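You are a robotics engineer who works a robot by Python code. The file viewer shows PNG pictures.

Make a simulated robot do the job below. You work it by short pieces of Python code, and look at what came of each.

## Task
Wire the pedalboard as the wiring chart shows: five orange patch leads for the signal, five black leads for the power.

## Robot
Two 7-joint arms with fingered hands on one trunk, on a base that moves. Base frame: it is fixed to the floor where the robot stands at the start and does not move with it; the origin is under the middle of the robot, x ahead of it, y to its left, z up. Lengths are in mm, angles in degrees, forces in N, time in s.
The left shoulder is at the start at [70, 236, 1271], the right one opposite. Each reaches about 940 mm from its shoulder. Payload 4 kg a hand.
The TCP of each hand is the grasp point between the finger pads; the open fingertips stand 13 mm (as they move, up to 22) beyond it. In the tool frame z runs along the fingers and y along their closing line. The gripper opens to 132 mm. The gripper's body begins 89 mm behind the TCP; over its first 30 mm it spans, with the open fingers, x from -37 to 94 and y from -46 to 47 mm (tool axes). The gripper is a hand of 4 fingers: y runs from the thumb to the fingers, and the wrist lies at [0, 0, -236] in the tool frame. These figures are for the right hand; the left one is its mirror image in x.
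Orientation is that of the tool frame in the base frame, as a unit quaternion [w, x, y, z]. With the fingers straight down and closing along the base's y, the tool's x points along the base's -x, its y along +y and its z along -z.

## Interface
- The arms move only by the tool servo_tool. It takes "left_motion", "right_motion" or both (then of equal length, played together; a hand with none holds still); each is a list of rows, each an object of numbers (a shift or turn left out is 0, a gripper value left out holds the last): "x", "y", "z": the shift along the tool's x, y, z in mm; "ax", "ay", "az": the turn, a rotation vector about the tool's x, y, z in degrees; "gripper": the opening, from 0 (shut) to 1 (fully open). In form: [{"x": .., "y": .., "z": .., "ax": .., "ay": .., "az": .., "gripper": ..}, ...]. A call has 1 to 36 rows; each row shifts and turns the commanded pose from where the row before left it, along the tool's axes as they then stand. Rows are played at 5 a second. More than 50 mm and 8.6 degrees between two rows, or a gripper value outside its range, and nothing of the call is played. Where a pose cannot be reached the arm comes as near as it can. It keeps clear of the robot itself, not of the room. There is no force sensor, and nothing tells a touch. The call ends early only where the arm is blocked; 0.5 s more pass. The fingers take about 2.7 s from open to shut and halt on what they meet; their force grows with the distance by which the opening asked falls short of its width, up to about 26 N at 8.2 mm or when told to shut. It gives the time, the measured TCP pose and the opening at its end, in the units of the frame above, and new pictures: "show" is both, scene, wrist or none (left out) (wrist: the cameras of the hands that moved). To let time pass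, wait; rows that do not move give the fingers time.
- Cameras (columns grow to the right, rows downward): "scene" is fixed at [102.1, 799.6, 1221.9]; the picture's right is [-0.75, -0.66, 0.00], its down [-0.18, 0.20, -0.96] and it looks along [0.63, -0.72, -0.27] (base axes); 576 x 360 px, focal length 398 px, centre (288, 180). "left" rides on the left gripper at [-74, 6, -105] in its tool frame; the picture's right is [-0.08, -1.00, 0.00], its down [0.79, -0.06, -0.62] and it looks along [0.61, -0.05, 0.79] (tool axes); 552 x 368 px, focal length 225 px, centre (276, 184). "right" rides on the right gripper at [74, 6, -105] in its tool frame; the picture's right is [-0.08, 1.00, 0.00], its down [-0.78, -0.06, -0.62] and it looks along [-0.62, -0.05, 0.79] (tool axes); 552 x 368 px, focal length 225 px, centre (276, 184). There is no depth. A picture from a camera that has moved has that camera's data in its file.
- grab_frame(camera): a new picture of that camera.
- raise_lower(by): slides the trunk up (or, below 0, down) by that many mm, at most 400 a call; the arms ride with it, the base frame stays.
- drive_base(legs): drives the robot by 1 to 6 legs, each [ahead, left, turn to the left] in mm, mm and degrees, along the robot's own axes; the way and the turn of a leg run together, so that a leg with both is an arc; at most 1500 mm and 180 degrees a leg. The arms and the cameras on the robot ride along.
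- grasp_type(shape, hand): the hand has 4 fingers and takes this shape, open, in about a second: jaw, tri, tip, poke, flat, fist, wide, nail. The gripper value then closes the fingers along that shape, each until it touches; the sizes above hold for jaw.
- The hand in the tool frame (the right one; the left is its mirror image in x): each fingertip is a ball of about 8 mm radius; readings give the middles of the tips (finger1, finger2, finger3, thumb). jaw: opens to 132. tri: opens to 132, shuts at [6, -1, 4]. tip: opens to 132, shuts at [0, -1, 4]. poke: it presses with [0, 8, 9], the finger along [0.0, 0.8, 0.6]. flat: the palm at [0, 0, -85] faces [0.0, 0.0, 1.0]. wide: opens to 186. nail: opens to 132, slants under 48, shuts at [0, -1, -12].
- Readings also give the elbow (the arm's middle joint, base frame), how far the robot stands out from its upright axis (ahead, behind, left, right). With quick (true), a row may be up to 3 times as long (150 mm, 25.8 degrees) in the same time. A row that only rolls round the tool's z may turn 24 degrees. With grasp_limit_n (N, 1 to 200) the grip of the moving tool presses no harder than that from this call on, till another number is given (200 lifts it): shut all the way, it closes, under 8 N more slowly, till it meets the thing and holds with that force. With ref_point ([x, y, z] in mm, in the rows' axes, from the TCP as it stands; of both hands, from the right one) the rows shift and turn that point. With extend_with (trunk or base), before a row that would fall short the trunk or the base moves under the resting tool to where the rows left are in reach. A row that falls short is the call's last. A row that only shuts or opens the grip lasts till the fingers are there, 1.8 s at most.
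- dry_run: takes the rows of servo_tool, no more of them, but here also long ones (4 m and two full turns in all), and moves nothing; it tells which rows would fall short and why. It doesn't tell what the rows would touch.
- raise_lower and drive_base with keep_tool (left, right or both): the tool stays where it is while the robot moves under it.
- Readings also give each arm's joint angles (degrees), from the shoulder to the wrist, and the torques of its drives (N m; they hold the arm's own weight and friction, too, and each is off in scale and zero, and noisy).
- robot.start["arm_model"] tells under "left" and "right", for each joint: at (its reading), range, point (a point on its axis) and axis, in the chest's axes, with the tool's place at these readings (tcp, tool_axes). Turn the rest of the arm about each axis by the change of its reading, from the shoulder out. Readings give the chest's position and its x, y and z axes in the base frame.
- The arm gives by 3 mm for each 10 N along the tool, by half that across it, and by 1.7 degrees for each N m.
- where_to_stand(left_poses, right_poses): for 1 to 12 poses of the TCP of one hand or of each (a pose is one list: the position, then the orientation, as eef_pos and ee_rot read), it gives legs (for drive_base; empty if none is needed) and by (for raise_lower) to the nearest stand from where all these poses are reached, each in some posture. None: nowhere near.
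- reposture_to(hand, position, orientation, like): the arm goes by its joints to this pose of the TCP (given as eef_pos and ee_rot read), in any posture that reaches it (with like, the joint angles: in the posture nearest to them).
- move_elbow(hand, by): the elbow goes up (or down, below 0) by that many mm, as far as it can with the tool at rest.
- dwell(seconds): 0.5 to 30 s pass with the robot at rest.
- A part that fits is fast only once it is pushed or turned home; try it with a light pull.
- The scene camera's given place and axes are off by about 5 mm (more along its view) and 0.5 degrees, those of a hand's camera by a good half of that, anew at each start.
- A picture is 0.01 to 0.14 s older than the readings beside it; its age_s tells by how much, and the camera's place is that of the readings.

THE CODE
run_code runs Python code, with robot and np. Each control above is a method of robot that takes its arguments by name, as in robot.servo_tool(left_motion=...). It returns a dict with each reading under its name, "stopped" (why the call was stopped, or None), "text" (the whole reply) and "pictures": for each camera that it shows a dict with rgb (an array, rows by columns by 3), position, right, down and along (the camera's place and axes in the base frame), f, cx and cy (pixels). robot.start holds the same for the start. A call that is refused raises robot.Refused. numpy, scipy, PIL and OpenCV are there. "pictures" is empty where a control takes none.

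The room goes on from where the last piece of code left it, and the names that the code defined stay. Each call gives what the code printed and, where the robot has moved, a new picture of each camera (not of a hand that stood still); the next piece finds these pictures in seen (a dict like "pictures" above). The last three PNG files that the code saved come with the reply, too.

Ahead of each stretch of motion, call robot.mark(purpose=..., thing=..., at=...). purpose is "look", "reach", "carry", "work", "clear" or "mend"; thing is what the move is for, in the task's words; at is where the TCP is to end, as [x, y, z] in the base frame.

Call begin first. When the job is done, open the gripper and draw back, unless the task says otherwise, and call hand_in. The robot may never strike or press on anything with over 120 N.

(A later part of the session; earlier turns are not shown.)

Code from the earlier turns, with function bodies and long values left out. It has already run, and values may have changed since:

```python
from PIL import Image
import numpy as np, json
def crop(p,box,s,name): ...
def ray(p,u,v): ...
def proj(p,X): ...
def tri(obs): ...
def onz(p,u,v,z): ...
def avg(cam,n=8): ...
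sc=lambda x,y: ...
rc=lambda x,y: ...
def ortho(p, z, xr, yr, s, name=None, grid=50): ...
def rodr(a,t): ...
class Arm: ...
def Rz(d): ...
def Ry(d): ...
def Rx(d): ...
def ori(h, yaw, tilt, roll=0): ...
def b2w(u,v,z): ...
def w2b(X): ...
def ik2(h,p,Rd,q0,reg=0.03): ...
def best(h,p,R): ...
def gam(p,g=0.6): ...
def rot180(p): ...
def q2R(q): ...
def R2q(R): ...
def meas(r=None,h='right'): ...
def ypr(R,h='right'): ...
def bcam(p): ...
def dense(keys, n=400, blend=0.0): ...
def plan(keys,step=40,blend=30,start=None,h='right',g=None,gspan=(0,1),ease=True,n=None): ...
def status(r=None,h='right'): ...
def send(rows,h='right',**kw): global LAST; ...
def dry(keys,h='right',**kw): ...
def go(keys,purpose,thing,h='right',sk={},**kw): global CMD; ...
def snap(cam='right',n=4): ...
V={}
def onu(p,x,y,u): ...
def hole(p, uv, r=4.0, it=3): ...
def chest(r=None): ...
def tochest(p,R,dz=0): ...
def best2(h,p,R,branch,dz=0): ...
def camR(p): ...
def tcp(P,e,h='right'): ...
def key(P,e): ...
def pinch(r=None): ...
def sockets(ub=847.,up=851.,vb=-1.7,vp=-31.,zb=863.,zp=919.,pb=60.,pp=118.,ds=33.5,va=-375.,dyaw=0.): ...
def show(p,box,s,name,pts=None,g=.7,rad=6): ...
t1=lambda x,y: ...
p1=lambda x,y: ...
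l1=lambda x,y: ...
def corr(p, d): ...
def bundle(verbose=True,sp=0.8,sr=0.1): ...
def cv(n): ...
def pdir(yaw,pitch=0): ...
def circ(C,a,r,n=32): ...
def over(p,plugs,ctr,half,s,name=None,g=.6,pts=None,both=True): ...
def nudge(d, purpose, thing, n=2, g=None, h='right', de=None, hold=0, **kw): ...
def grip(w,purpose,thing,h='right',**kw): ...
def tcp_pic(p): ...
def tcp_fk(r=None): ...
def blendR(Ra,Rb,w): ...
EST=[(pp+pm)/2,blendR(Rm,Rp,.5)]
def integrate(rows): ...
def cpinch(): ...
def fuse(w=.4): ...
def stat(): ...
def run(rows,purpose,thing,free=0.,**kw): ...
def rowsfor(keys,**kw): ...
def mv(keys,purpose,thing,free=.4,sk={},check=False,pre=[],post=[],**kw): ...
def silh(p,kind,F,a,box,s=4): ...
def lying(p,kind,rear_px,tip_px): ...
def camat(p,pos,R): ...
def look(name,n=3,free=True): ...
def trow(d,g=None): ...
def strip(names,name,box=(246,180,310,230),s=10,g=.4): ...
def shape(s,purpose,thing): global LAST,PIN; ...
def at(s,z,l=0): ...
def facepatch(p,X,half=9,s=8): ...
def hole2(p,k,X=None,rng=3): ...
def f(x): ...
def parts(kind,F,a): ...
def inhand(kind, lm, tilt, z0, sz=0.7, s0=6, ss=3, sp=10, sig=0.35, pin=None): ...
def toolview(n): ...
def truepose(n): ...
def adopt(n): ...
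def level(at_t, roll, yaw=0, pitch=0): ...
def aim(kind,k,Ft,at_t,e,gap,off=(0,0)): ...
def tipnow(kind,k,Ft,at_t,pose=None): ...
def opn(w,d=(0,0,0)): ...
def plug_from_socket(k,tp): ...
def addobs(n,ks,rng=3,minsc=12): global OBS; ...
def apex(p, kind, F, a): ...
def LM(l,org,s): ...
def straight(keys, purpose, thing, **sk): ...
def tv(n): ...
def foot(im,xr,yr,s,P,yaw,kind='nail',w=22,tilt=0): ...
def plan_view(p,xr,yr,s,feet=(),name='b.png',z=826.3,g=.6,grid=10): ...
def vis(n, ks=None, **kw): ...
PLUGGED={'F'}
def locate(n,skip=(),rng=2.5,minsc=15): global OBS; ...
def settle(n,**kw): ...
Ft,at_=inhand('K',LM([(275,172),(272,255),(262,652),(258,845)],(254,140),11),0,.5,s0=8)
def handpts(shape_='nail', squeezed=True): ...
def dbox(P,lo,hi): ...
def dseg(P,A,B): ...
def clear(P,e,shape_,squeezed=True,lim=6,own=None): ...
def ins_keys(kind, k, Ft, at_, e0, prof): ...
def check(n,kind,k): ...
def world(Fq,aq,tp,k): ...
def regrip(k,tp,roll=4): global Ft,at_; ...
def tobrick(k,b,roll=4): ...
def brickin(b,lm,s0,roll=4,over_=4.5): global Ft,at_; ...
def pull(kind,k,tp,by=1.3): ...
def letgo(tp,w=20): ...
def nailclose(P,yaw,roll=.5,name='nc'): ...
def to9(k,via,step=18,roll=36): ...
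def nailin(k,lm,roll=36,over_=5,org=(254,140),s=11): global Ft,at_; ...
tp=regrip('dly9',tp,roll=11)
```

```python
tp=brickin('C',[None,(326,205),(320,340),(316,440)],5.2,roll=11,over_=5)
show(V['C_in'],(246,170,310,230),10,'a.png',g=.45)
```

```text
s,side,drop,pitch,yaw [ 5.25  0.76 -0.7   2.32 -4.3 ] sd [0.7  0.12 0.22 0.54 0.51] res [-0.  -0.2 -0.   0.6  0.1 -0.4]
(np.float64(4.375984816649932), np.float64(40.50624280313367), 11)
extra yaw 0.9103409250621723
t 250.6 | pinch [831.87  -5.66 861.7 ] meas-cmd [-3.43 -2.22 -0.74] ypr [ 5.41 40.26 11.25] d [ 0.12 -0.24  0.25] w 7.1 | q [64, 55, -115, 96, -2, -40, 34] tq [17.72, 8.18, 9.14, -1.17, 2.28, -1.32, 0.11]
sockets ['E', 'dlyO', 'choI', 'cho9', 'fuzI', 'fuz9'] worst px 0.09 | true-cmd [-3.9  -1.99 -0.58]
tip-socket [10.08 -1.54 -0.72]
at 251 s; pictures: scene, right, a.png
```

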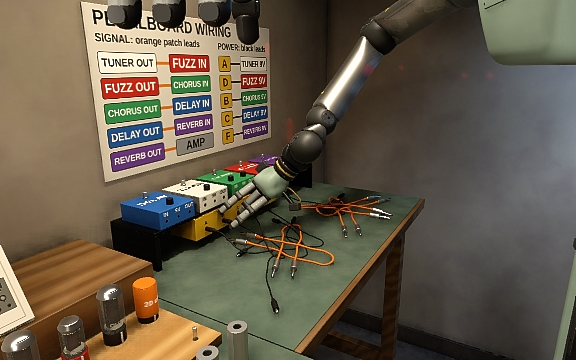

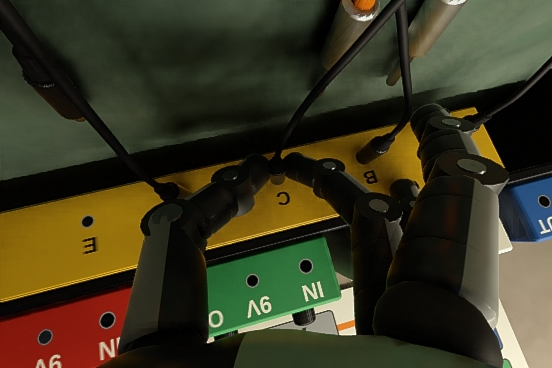

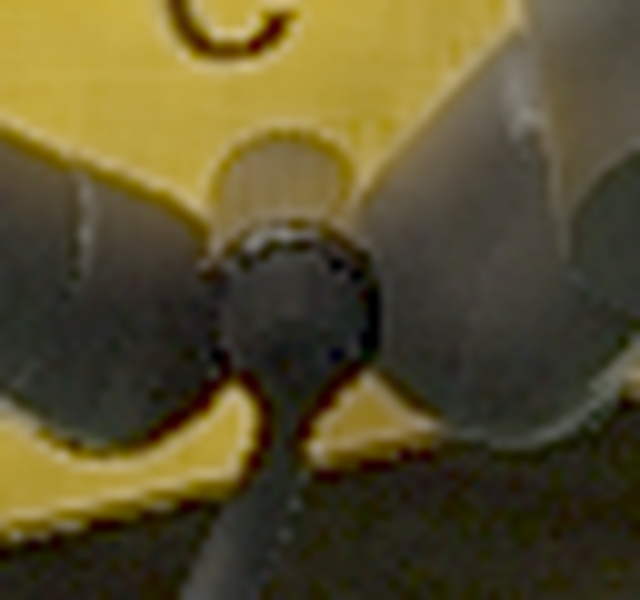

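```python
tp=pull('K','C',tp)
strip(['C_in','C_pull'],'a.png',box=(246,170,310,230),s=8,g=.45)
if tipnow('K','C',Ft,at_,tp)[0]>8.3:
    PLUGGED.add('C');r=letgo(tp)
```

```text
t 251.5 | pinch [831.56  -5.81 862.71] meas-cmd [ 1.43 -0.96  0.66] ypr [ 5.19 40.6  11.17] d [-0.1   0.09  0.17] w 6.6 | q [63, 55, -115, 97, -1, -40, 34] tq [13.35, 6.78, 6.48, 0.57, 0.94, -0.64, 0.13]
sockets ['E', 'dlyO', 'choI', 'cho9', 'fuzI', 'fuz9'] worst px 0.09 | true-cmd [ 0.43 -1.05  0.49]
tip-socket [ 9.22 -2.09  0.08]
t 252.4 | pinch [830.51 -10.61 863.6 ] meas-cmd [ 0.02 -4.8   1.12] ypr [ 4.95 40.44 11.27] d [-0.34 -0.07  0.27] w 13.1 | q [63, 56, -115, 97, -1, -40, 34] tq [14.32, 6.09, 6.86, 1.8, 1.21, -0.42, 0.05]
at 252 s; pictures: scene, right, a.png
```

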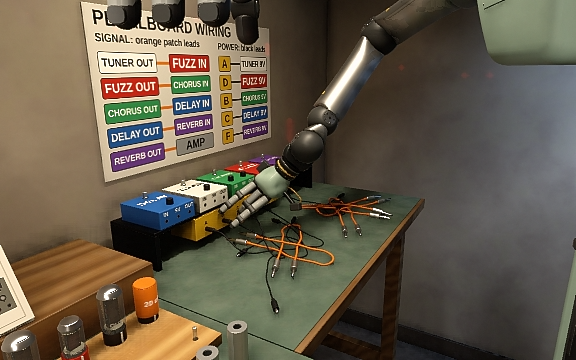

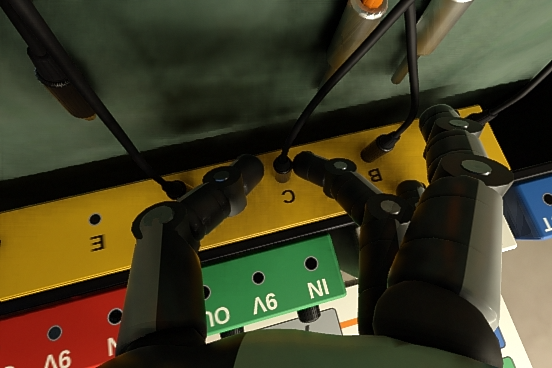

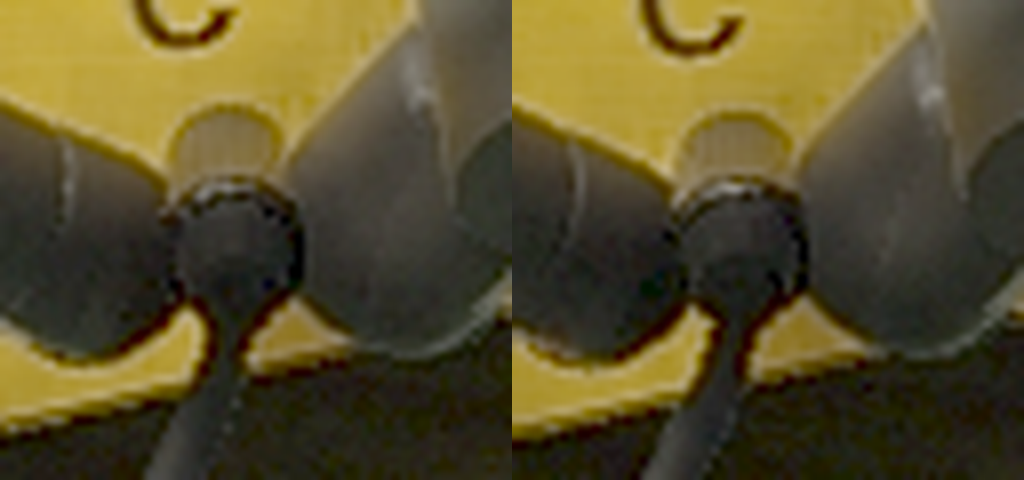

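```python
print(r['right_fingertips'])
p=look('C_out',3,free=False);tp=locate('C_out',skip=('C',))
for f in r['right_fingertips']:print(tp[0]+tp[1]@np.array(f))
show(V['C_out'],(20,150,330,330),4,'a.png',g=.5)
s=robot.grab_frame(camera='scene');s=s['pictures']['scene'] if 'pictures' in s else s
Image.fromarray(s['rgb']).crop((170,160,330,260)).resize((1120,700),Image.LANCZOS).save('b.png')
```

```text
[[22.8, 77.2, 3.5], [0.9, 16.0, 6.1], [-23.1, 78.0, 2.8], [-0.2, -15.3, 3.6]]
sockets ['E', 'choI', 'cho9', 'choO', 'fuzI', 'fuz9'] worst px 0.11 | true-cmd [ 0.47 -3.11 -0.1 ]
[806.58  69.01 863.35]
[830.32   8.44 863.38]
[841.4   66.91 893.2 ]
[832.26 -22.72 859.83]
at 252 s; pictures: a.png, b.png
```

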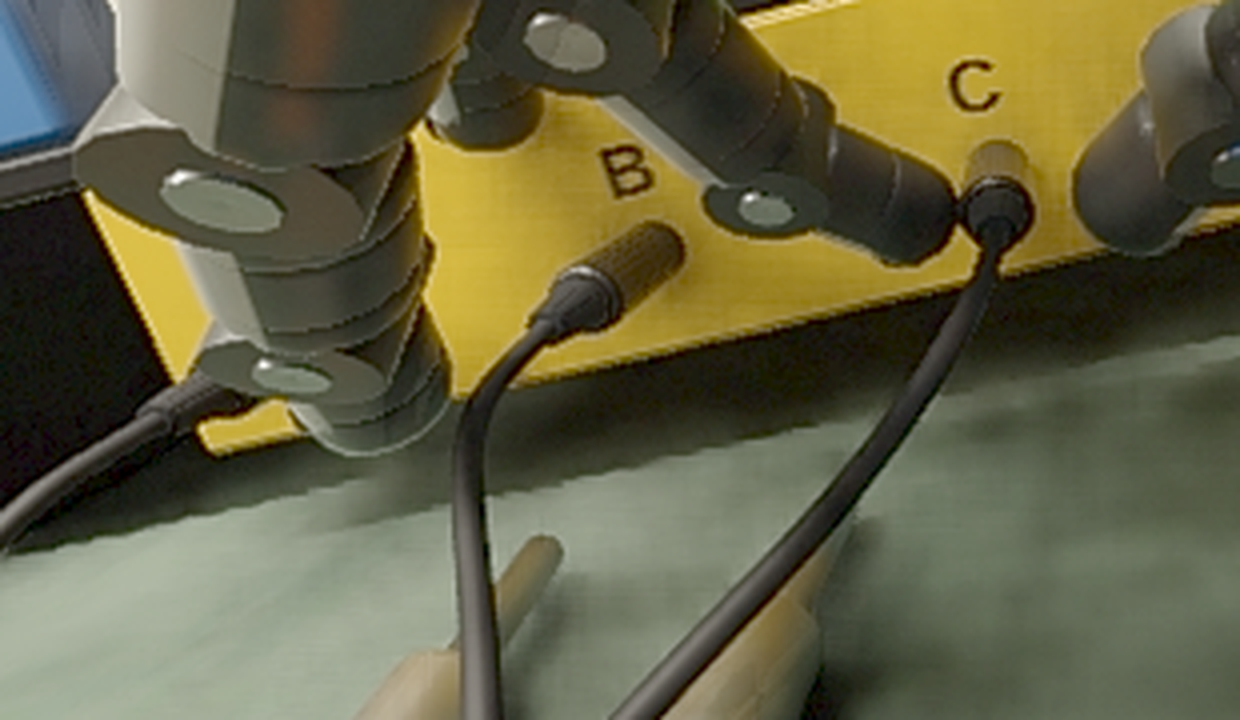

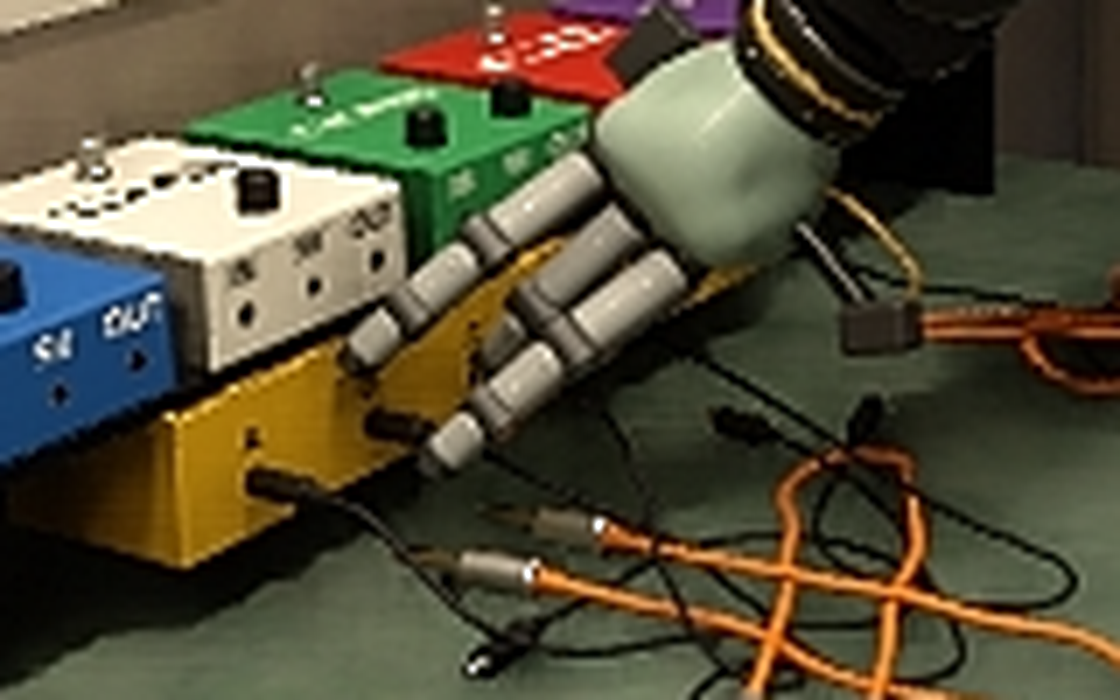

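```python
TH='black lead from A to TUNER 9V'
e0=tuple(ypr(EST[1]));P0=cpinch()
r=mv([(P0+[-20,1.5,24],e0),((770,35,940),(25,22,5)),((735,75,965),(60,0,1))],'reach',TH,step=35,check=True,g=.6,gspan=(.4,1))
shape('nail','reach',TH)
p=look('K1m_a',3)
plan_view(tv('K1m_a'),(560,860),(-120,260),3.2,[],grid=20)
```

```text
t 255.8 | pinch [734.05  75.36 964.68] meas-cmd [-0.96  0.35 -0.32] ypr [59.88  0.18  0.85] d [-0.12  0.18 -0.15] w 67.2 | q [88, 37, -112, 94, -67, -2, 18] tq [19.8, 0.49, 8.29, 0.39, -0.04, 0.07, 0.11]
at 257 s; pictures: scene, right, b.png
```

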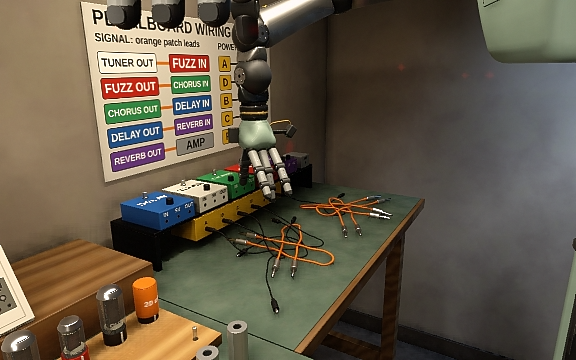

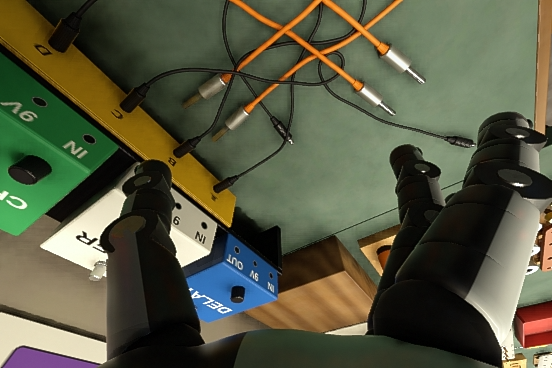

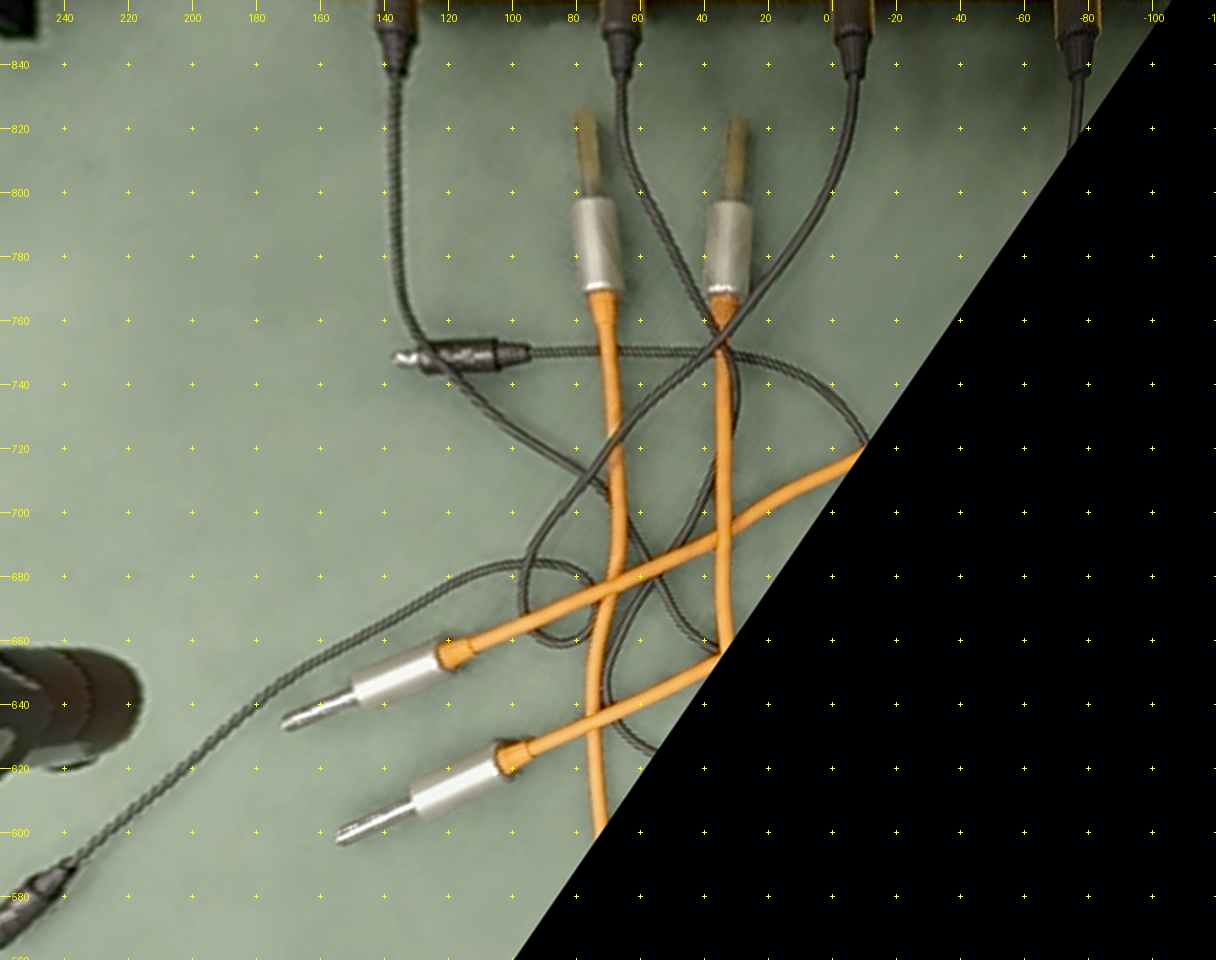

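```python
r=mv([((744,85,920),(88,0,3)),((748,89,880),(98,0,4))],'reach',TH,g=22/132,gspan=(0,.01),n=11,check=True,sk=dict(grasp_limit_n=5))
p=look('K1m_b',3)
plan_view(tv('K1m_b'),(670,850),(30,190),6,[((749,89),98,'nail',22),((749,109),78,'nail',22)])
```

```text
t 259.4 | pinch [746.34  87.73 880.6 ] meas-cmd [-1.69 -1.29  0.61] ypr [97.89 -0.11  4.29] d [-0.11 -0.11  0.29] w 24.6 | q [83, 26, -122, 76, -56, 5, -24] tq [21.51, 0.58, 7.49, -0.53, -0.22, 0.06, 0.07]
at 259 s; pictures: scene, right, b.png
```

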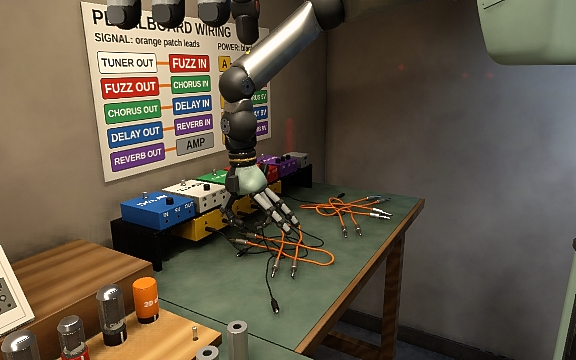

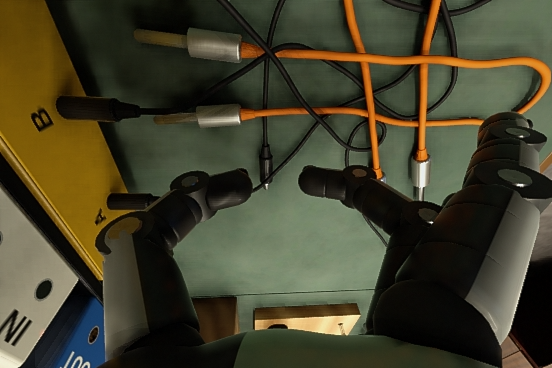

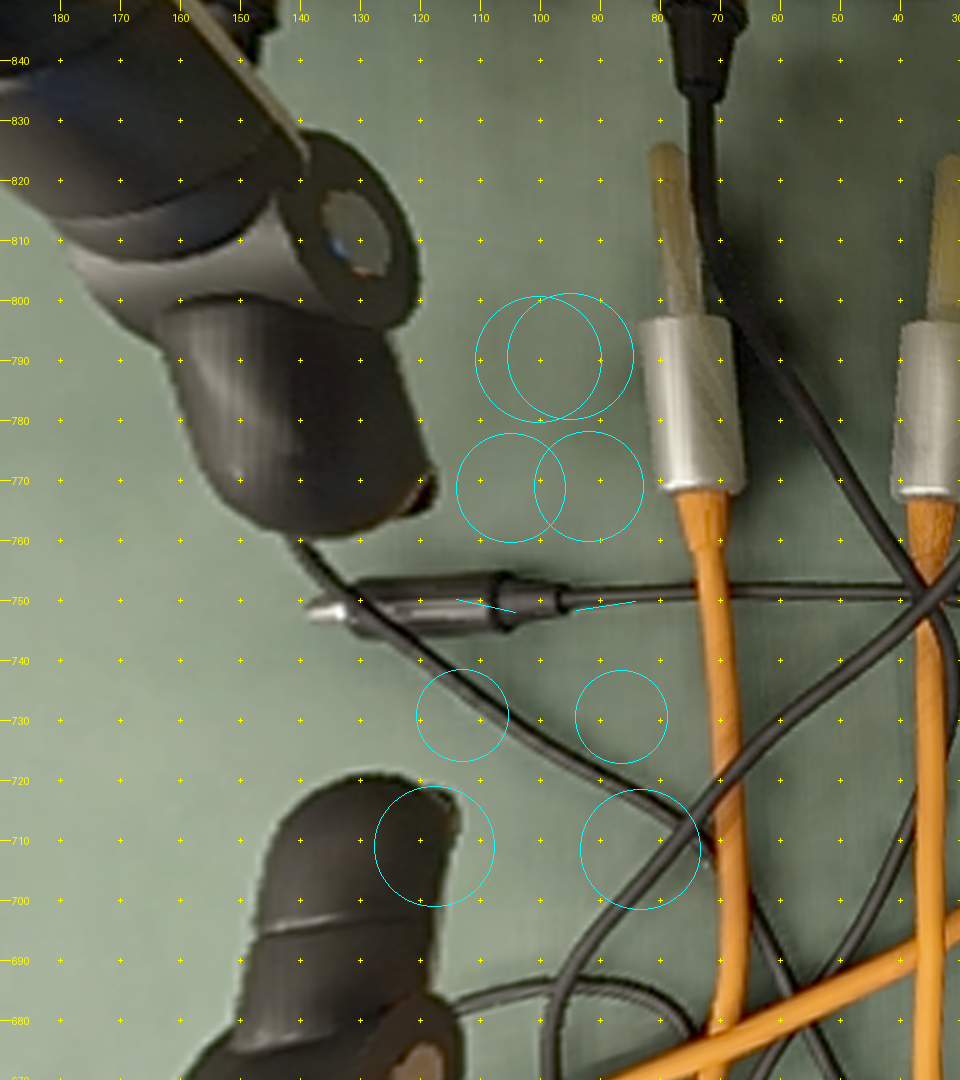

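```python
plan_view(tv('K1m_b'),(600,800),(-40,130),6.5,[],grid=20,g=.55)
s=robot.grab_frame(camera='scene');s=s['pictures']['scene'] if 'pictures' in s else s
Image.fromarray(gam(s,.7)['rgb']).crop((220,190,400,300)).resize((1260,770),Image.LANCZOS).save('a.png')
print([k for k in V])
```

```text
['look1', 'top1', 'pre1', 'g1', 'g2', 'g3', 'g4', 'g5', 'h1', 'h2', 'F1', 'S2', 'n1', 'n1b', 'g6', 'g7', 'g8', 'h3', 'n2', 'n3', 'n4', 'n5', 'r1', 'r2', 'r3', 'r4', 'r5', 'r6', 'r7', 'F2', 'F3', 'F4', 'F5', 'top2', 'k1', 'k2', 'k3', 'k4', 'k5', 'k6', 'cho9_rg', 'cho9_rg2', 'B_s', 'B_in', 'B_pull', 'top3', 'd1', 'd2', 'fuz9_s', 'fuz9_in', 'fuz9_rg', 'fuz9_rg2', 'D_s', 'D_in', 'D_pull', 'top4', 'a1', 'a2', 'tun9_s', 'tun9_in', 'tun9_rg', 'tun9_rg2', 'A_s', 'A_in', 'A_pull', 'K0_a', 'K0_b', 'K0_c', 'K0_d', 'dly9_s', 'dly9_in', 'dly9_rg', 'dly9_rg2', 'C_s', 'C_in', 'C_pull', 'C_out', 'K1m_a', 'K1m_b']
at 259 s; pictures: b.png, a.png
```

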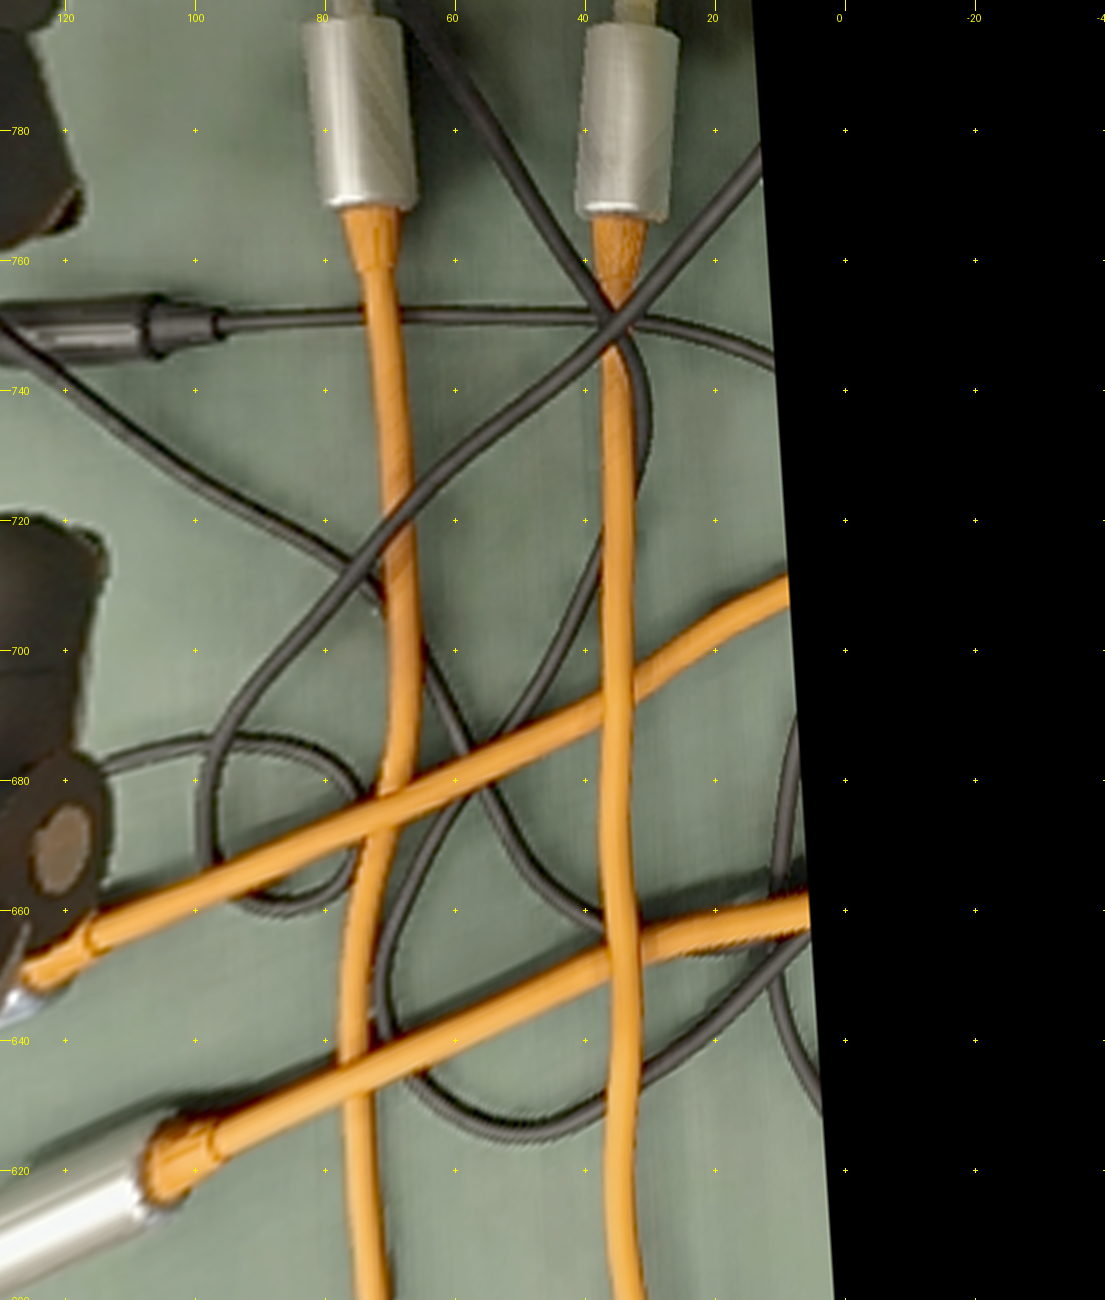

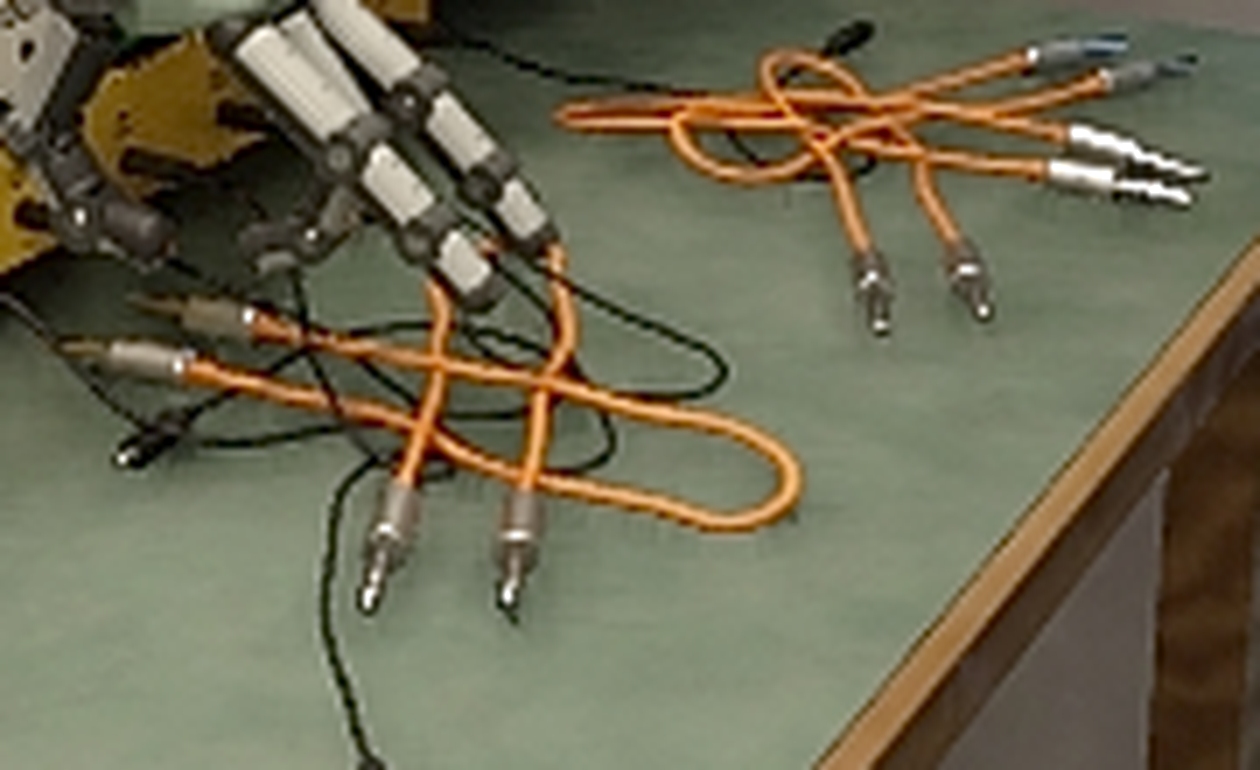

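```python
e=(79,0,2.5)
r=mv([((749.5,110,850),(82,0,3)),((749.5,115.5,836),e),((749.5,115,827.8),e)],'reach',TH,n=5,g=20/132,gspan=(0,.01),check=True,free=0,sk=dict(grasp_limit_n=5))
p=look('K1m_c',3,free=False)
plan_view(tv('K1m_c'),(690,810),(60,170),8,[((749.5,115),79,'nail',20)])
```

```text
t 261.5 | pinch [751.21 115.15 828.45] meas-cmd [1.72 0.18 0.65] ypr [79.17  0.25  2.51] d [0.17 0.25 0.01] w 19.0 | q [74, 21, -118, 65, -54, 2, -10] tq [21.03, 1.23, 6.45, -0.15, -0.17, 0.24, -0.04]
at 262 s; pictures: scene, right, b.png
```

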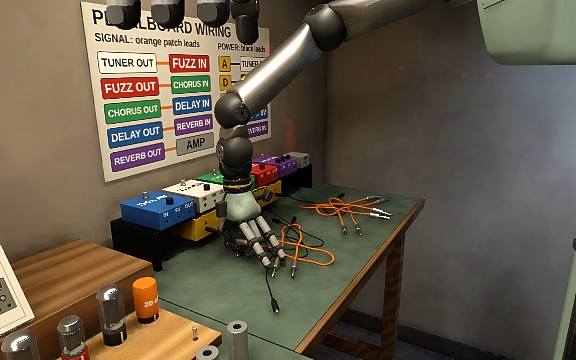

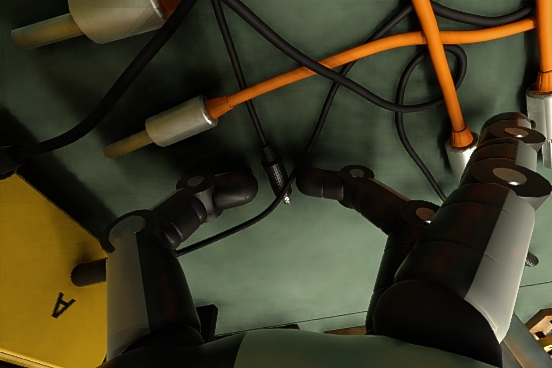

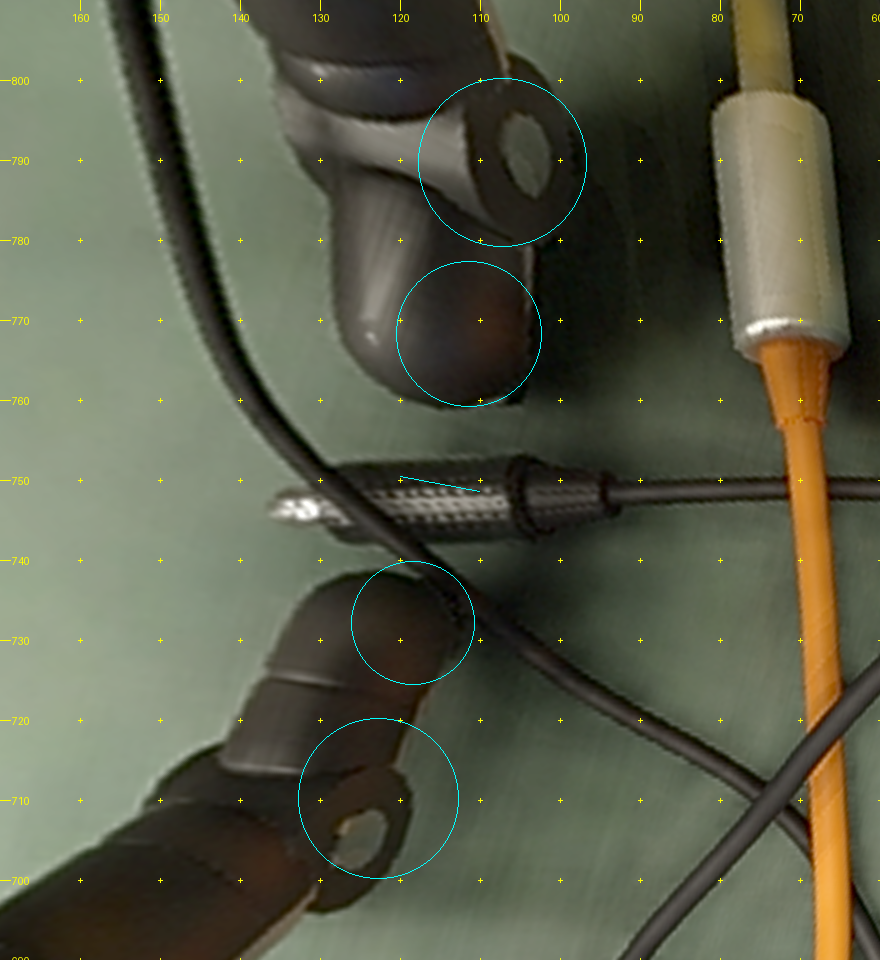

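```python
e=(80,0,1.5)
r=straight([((747.5,115,825.3),e),((747.5,111,824.8),e)],'reach',TH,grasp_limit_n=5)
r=run([dict(gripper=0.),dict(x=0.)],'reach',TH,grasp_limit_n=5)
print(r['right_fingertips'])
p=look('K1m_d',3,free=False)
show(p,(230,130,330,240),8,'a.png',g=.4)
```

```text
t 262.4 | pinch [748.4  109.21 826.87] meas-cmd [ 0.9  -1.77  2.07] ypr [79.97  0.09  1.54] d [-0.03  0.09  0.04] w 19.4 | q [74, 22, -118, 67, -53, 0, -10] tq [19.76, 0.71, 5.84, -0.47, -0.23, 0.21, 0.03]
t 264.4 | pinch [749.24 109.25 826.87] meas-cmd [ 1.72 -1.73  2.07] ypr [79.97  0.1   1.7 ] d [-0.03  0.1   0.2 ] w 4.3 | q [74, 22, -118, 67, -53, 0, -10] tq [19.79, 1.45, 5.71, -0.86, 0.15, -0.41, -0.01]
[[23.2, 94.2, -5.9], [0.0, 5.8, -10.7], [-23.0, 95.3, -5.1], [-0.3, -16.8, -12.0]]
at 265 s; pictures: scene, right, a.png
```

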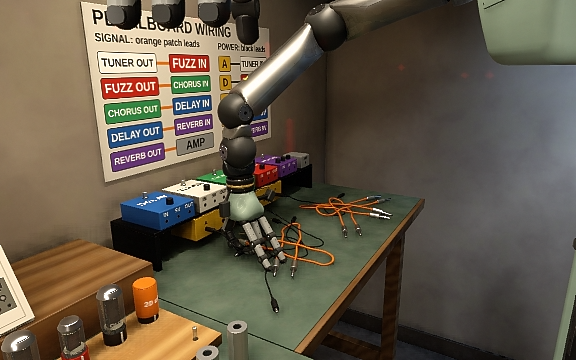

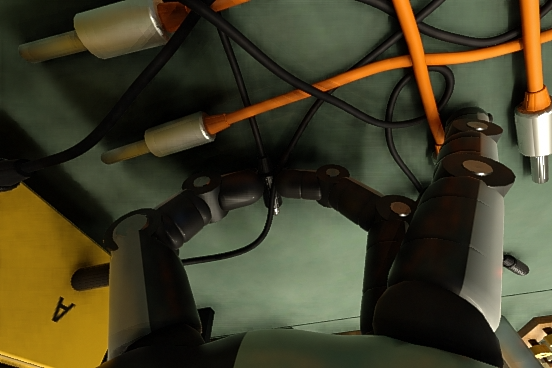

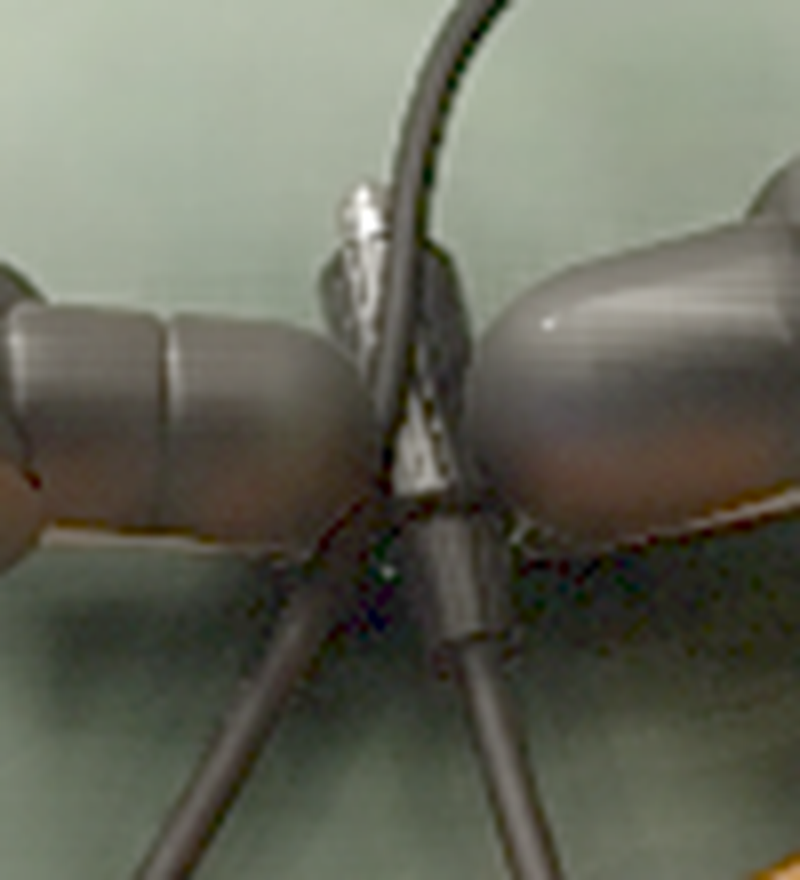

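```python
r=run([trow([1,0,1.5],24),dict(x=0.)],'mend',TH,grasp_limit_n=5)
e=(122,0,3)
r=mv([((747,113,850),(82,0,3)),((747,121,864),(100,0,3)),((749,129,856),(120,0,3)),((749,129,838),e)],'mend',TH,step=14,check=True)
p=look('K1m_e',3)
plan_view(tv('K1m_e'),(690,810),(60,170),8,[((749,129),122,'nail',24),((748.5,113),110,'nail',24)])
```

```text
t 265.9 | pinch [749.22 109.26 827.47] meas-cmd [ 0.72 -1.73  1.17] ypr [80.14  0.1   1.54] d [0.14 0.1  0.04] w 22.0 | q [74, 22, -118, 67, -53, 0, -10] tq [20.98, 1.3, 6.12, 0.18, -0.06, 0.0, 0.1]
t 270.6 | pinch [749.62 127.98 838.64] meas-cmd [ 0.62 -1.02  0.64] ypr [121.82  -0.05   2.98] d [-0.18 -0.05 -0.02] w 24.9 | q [79, 16, -127, 65, -51, 8, -46] tq [21.2, 0.77, 5.91, -0.62, -0.12, 0.01, 0.11]
at 271 s; pictures: scene, right, b.png
```

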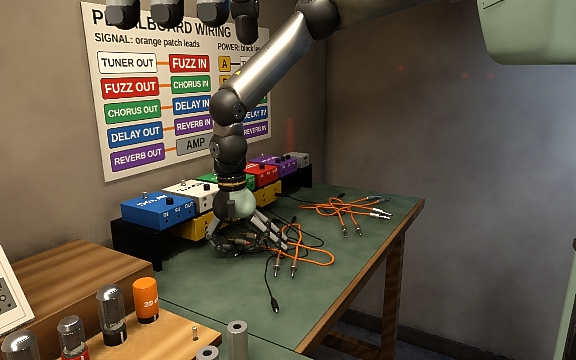

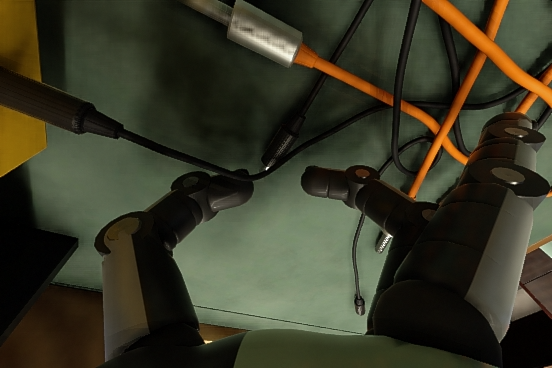

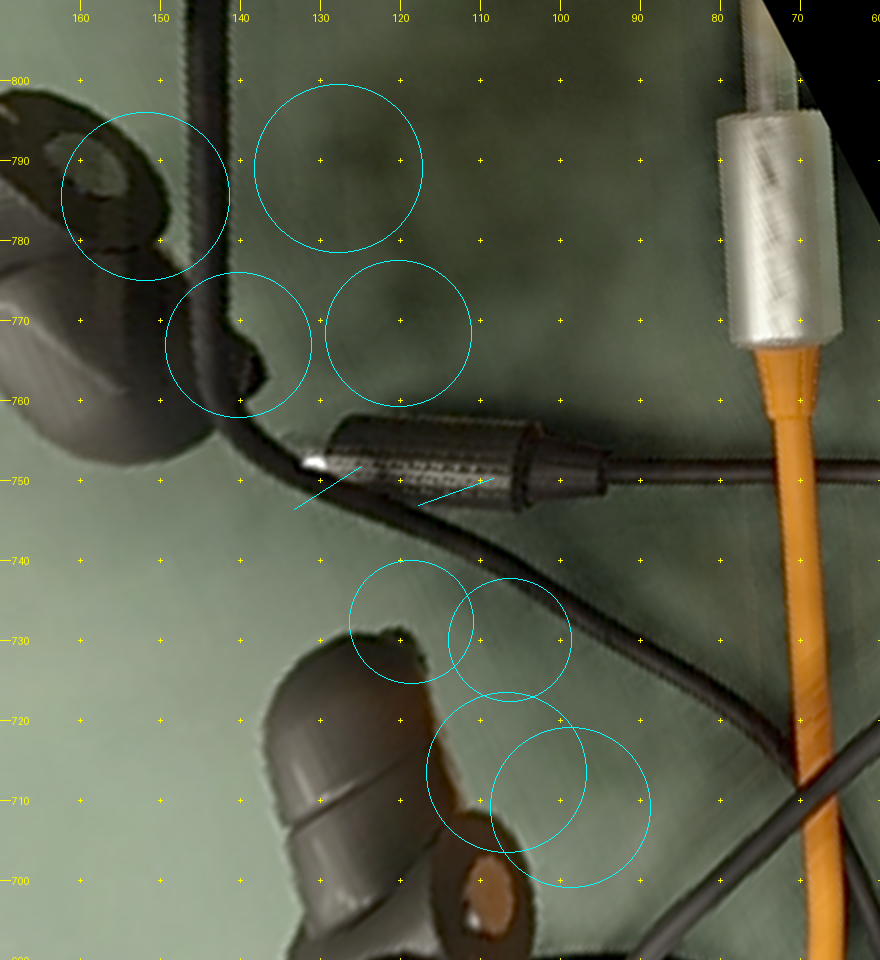

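```python
e=(122,0,3)
r=straight([((750.5,129,832),e),((751.5,126,827.7),e),((751.5,117,827.5),e),((751.5,108,827.5),(123,0,3)),((751.5,101,827.5),(125,0,3)),((751.5,106,827.5),(119,0,2.5)),((751.5,111.5,827.3),(112,0,2))],'mend',TH,grasp_limit_n=5)
p=look('K1m_f',3,free=False)
plan_view(tv('K1m_f'),(690,810),(60,170),8,[((751.5,111.5),112,'nail',24)])
```

```text
t 272.7 | pinch [752.72 108.64 827.96] meas-cmd [ 1.23 -2.84  0.66] ypr [112.28   0.15   1.9 ] d [ 0.28  0.15 -0.1 ] w 24.9 | q [77, 19, -125, 67, -50, 4, -39] tq [20.86, 0.72, 5.89, -0.66, -0.21, 0.14, 0.08]
at 273 s; pictures: scene, right, b.png
```

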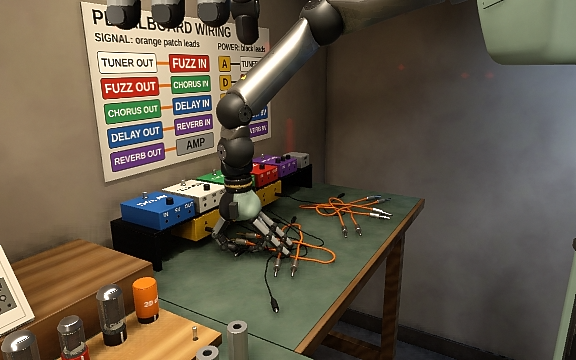

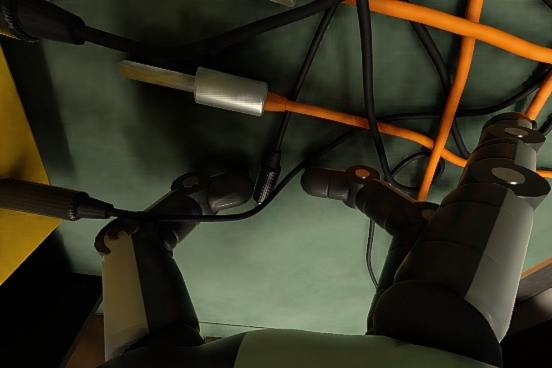

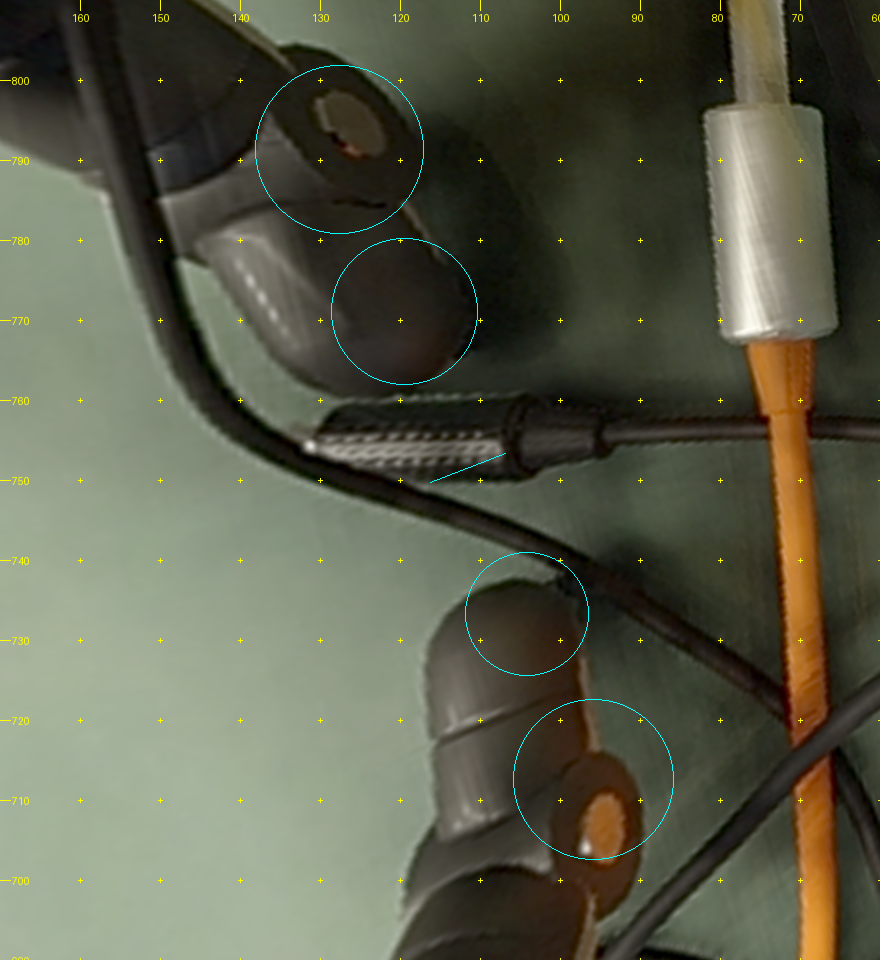

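```python
ok=nailclose((754.8,113.5),109,roll=1)
p=look('K1m_g',3)
show(p,(220,120,340,250),7,'a.png',g=.4)
```

```text
t 273.3 | pinch [754.35 111.06 827.68] meas-cmd [-0.46 -2.43  2.88] ypr [109.36   0.2    1.04] d [0.36 0.2  0.04] w 24.9 | q [76, 20, -124, 66, -50, 3, -37] tq [20.82, 1.35, 5.94, -0.59, -0.05, -0.11, 0.11]
t 274.4 | pinch [754.07 111.21 828.08] meas-cmd [-0.74 -2.27  3.28] ypr [109.26   0.2    1.04] d [0.26 0.2  0.04] w 8.9 | q [76, 20, -124, 66, -50, 3, -37] tq [20.14, 0.34, 5.66, -1.22, 0.26, -0.1, -0.01]
t 275.9 | pinch [751.65 111.27 854.68] meas-cmd [-3.17 -2.2  -0.12] ypr [109.26   0.3    1.1 ] d [0.26 0.3  0.1 ] w 0.1 | q [80, 22, -123, 72, -53, 2, -35] tq [21.47, 1.23, 6.57, -0.67, -0.25, -0.01, 0.07]
[[23.2, 85.1, -0.3], [-0.1, 3.5, -11.8], [-22.6, 91.2, -3.3], [-0.2, -13.5, -12.9]]
at 276 s; pictures: scene, right, a.png
```

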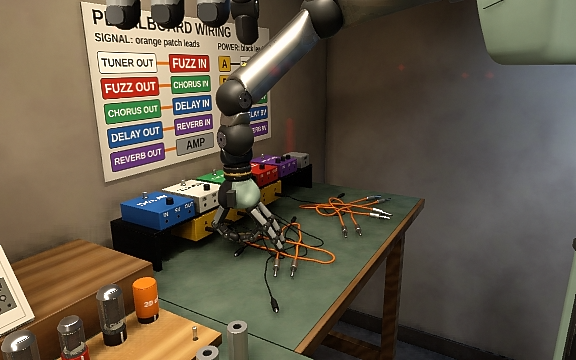

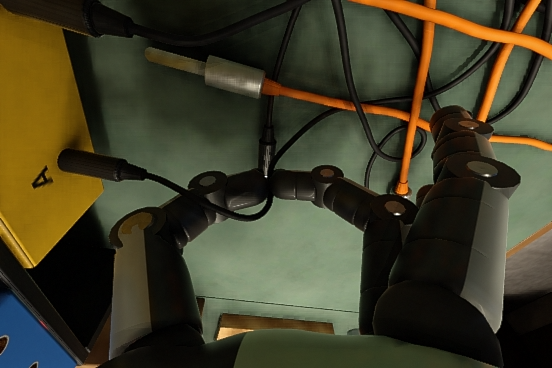

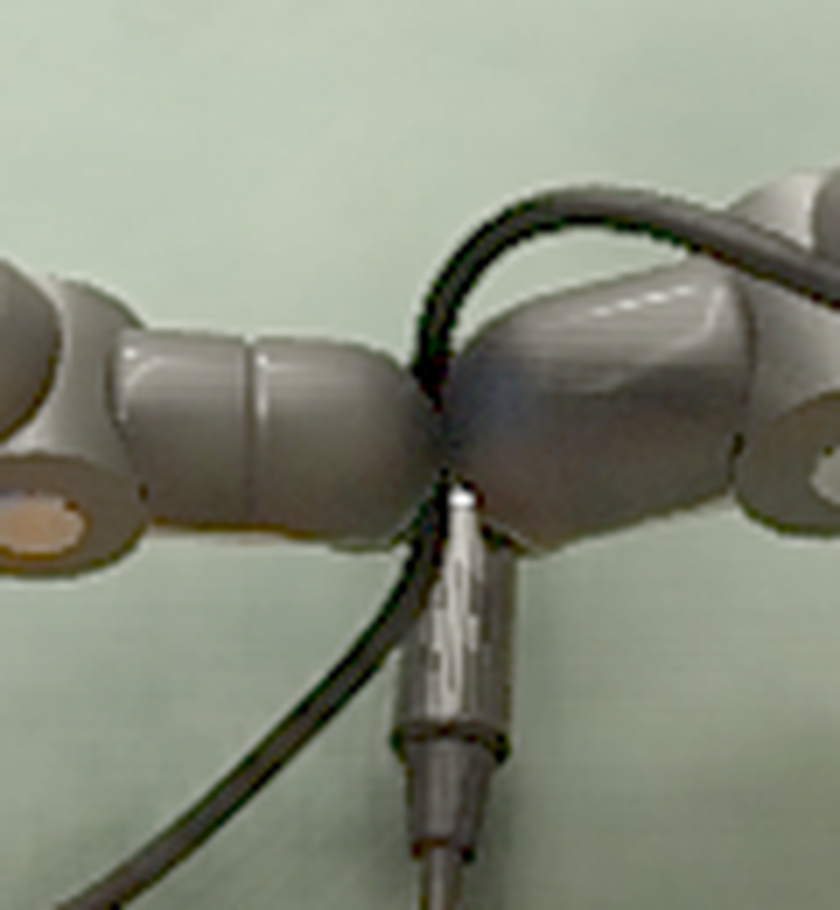

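```python
plan_view(tv('K1m_g'),(600,830),(10,220),5,[((754.8,113.5),109,'nail',24)],grid=20,g=.5)
s=robot.grab_frame(camera='scene');s=s['pictures']['scene'] if 'pictures' in s else s
Image.fromarray(gam(s,.6)['rgb']).crop((190,190,340,300)).resize((1200,880),Image.LANCZOS).save('a.png')
```

```text
at 276 s; pictures: b.png, a.png
```

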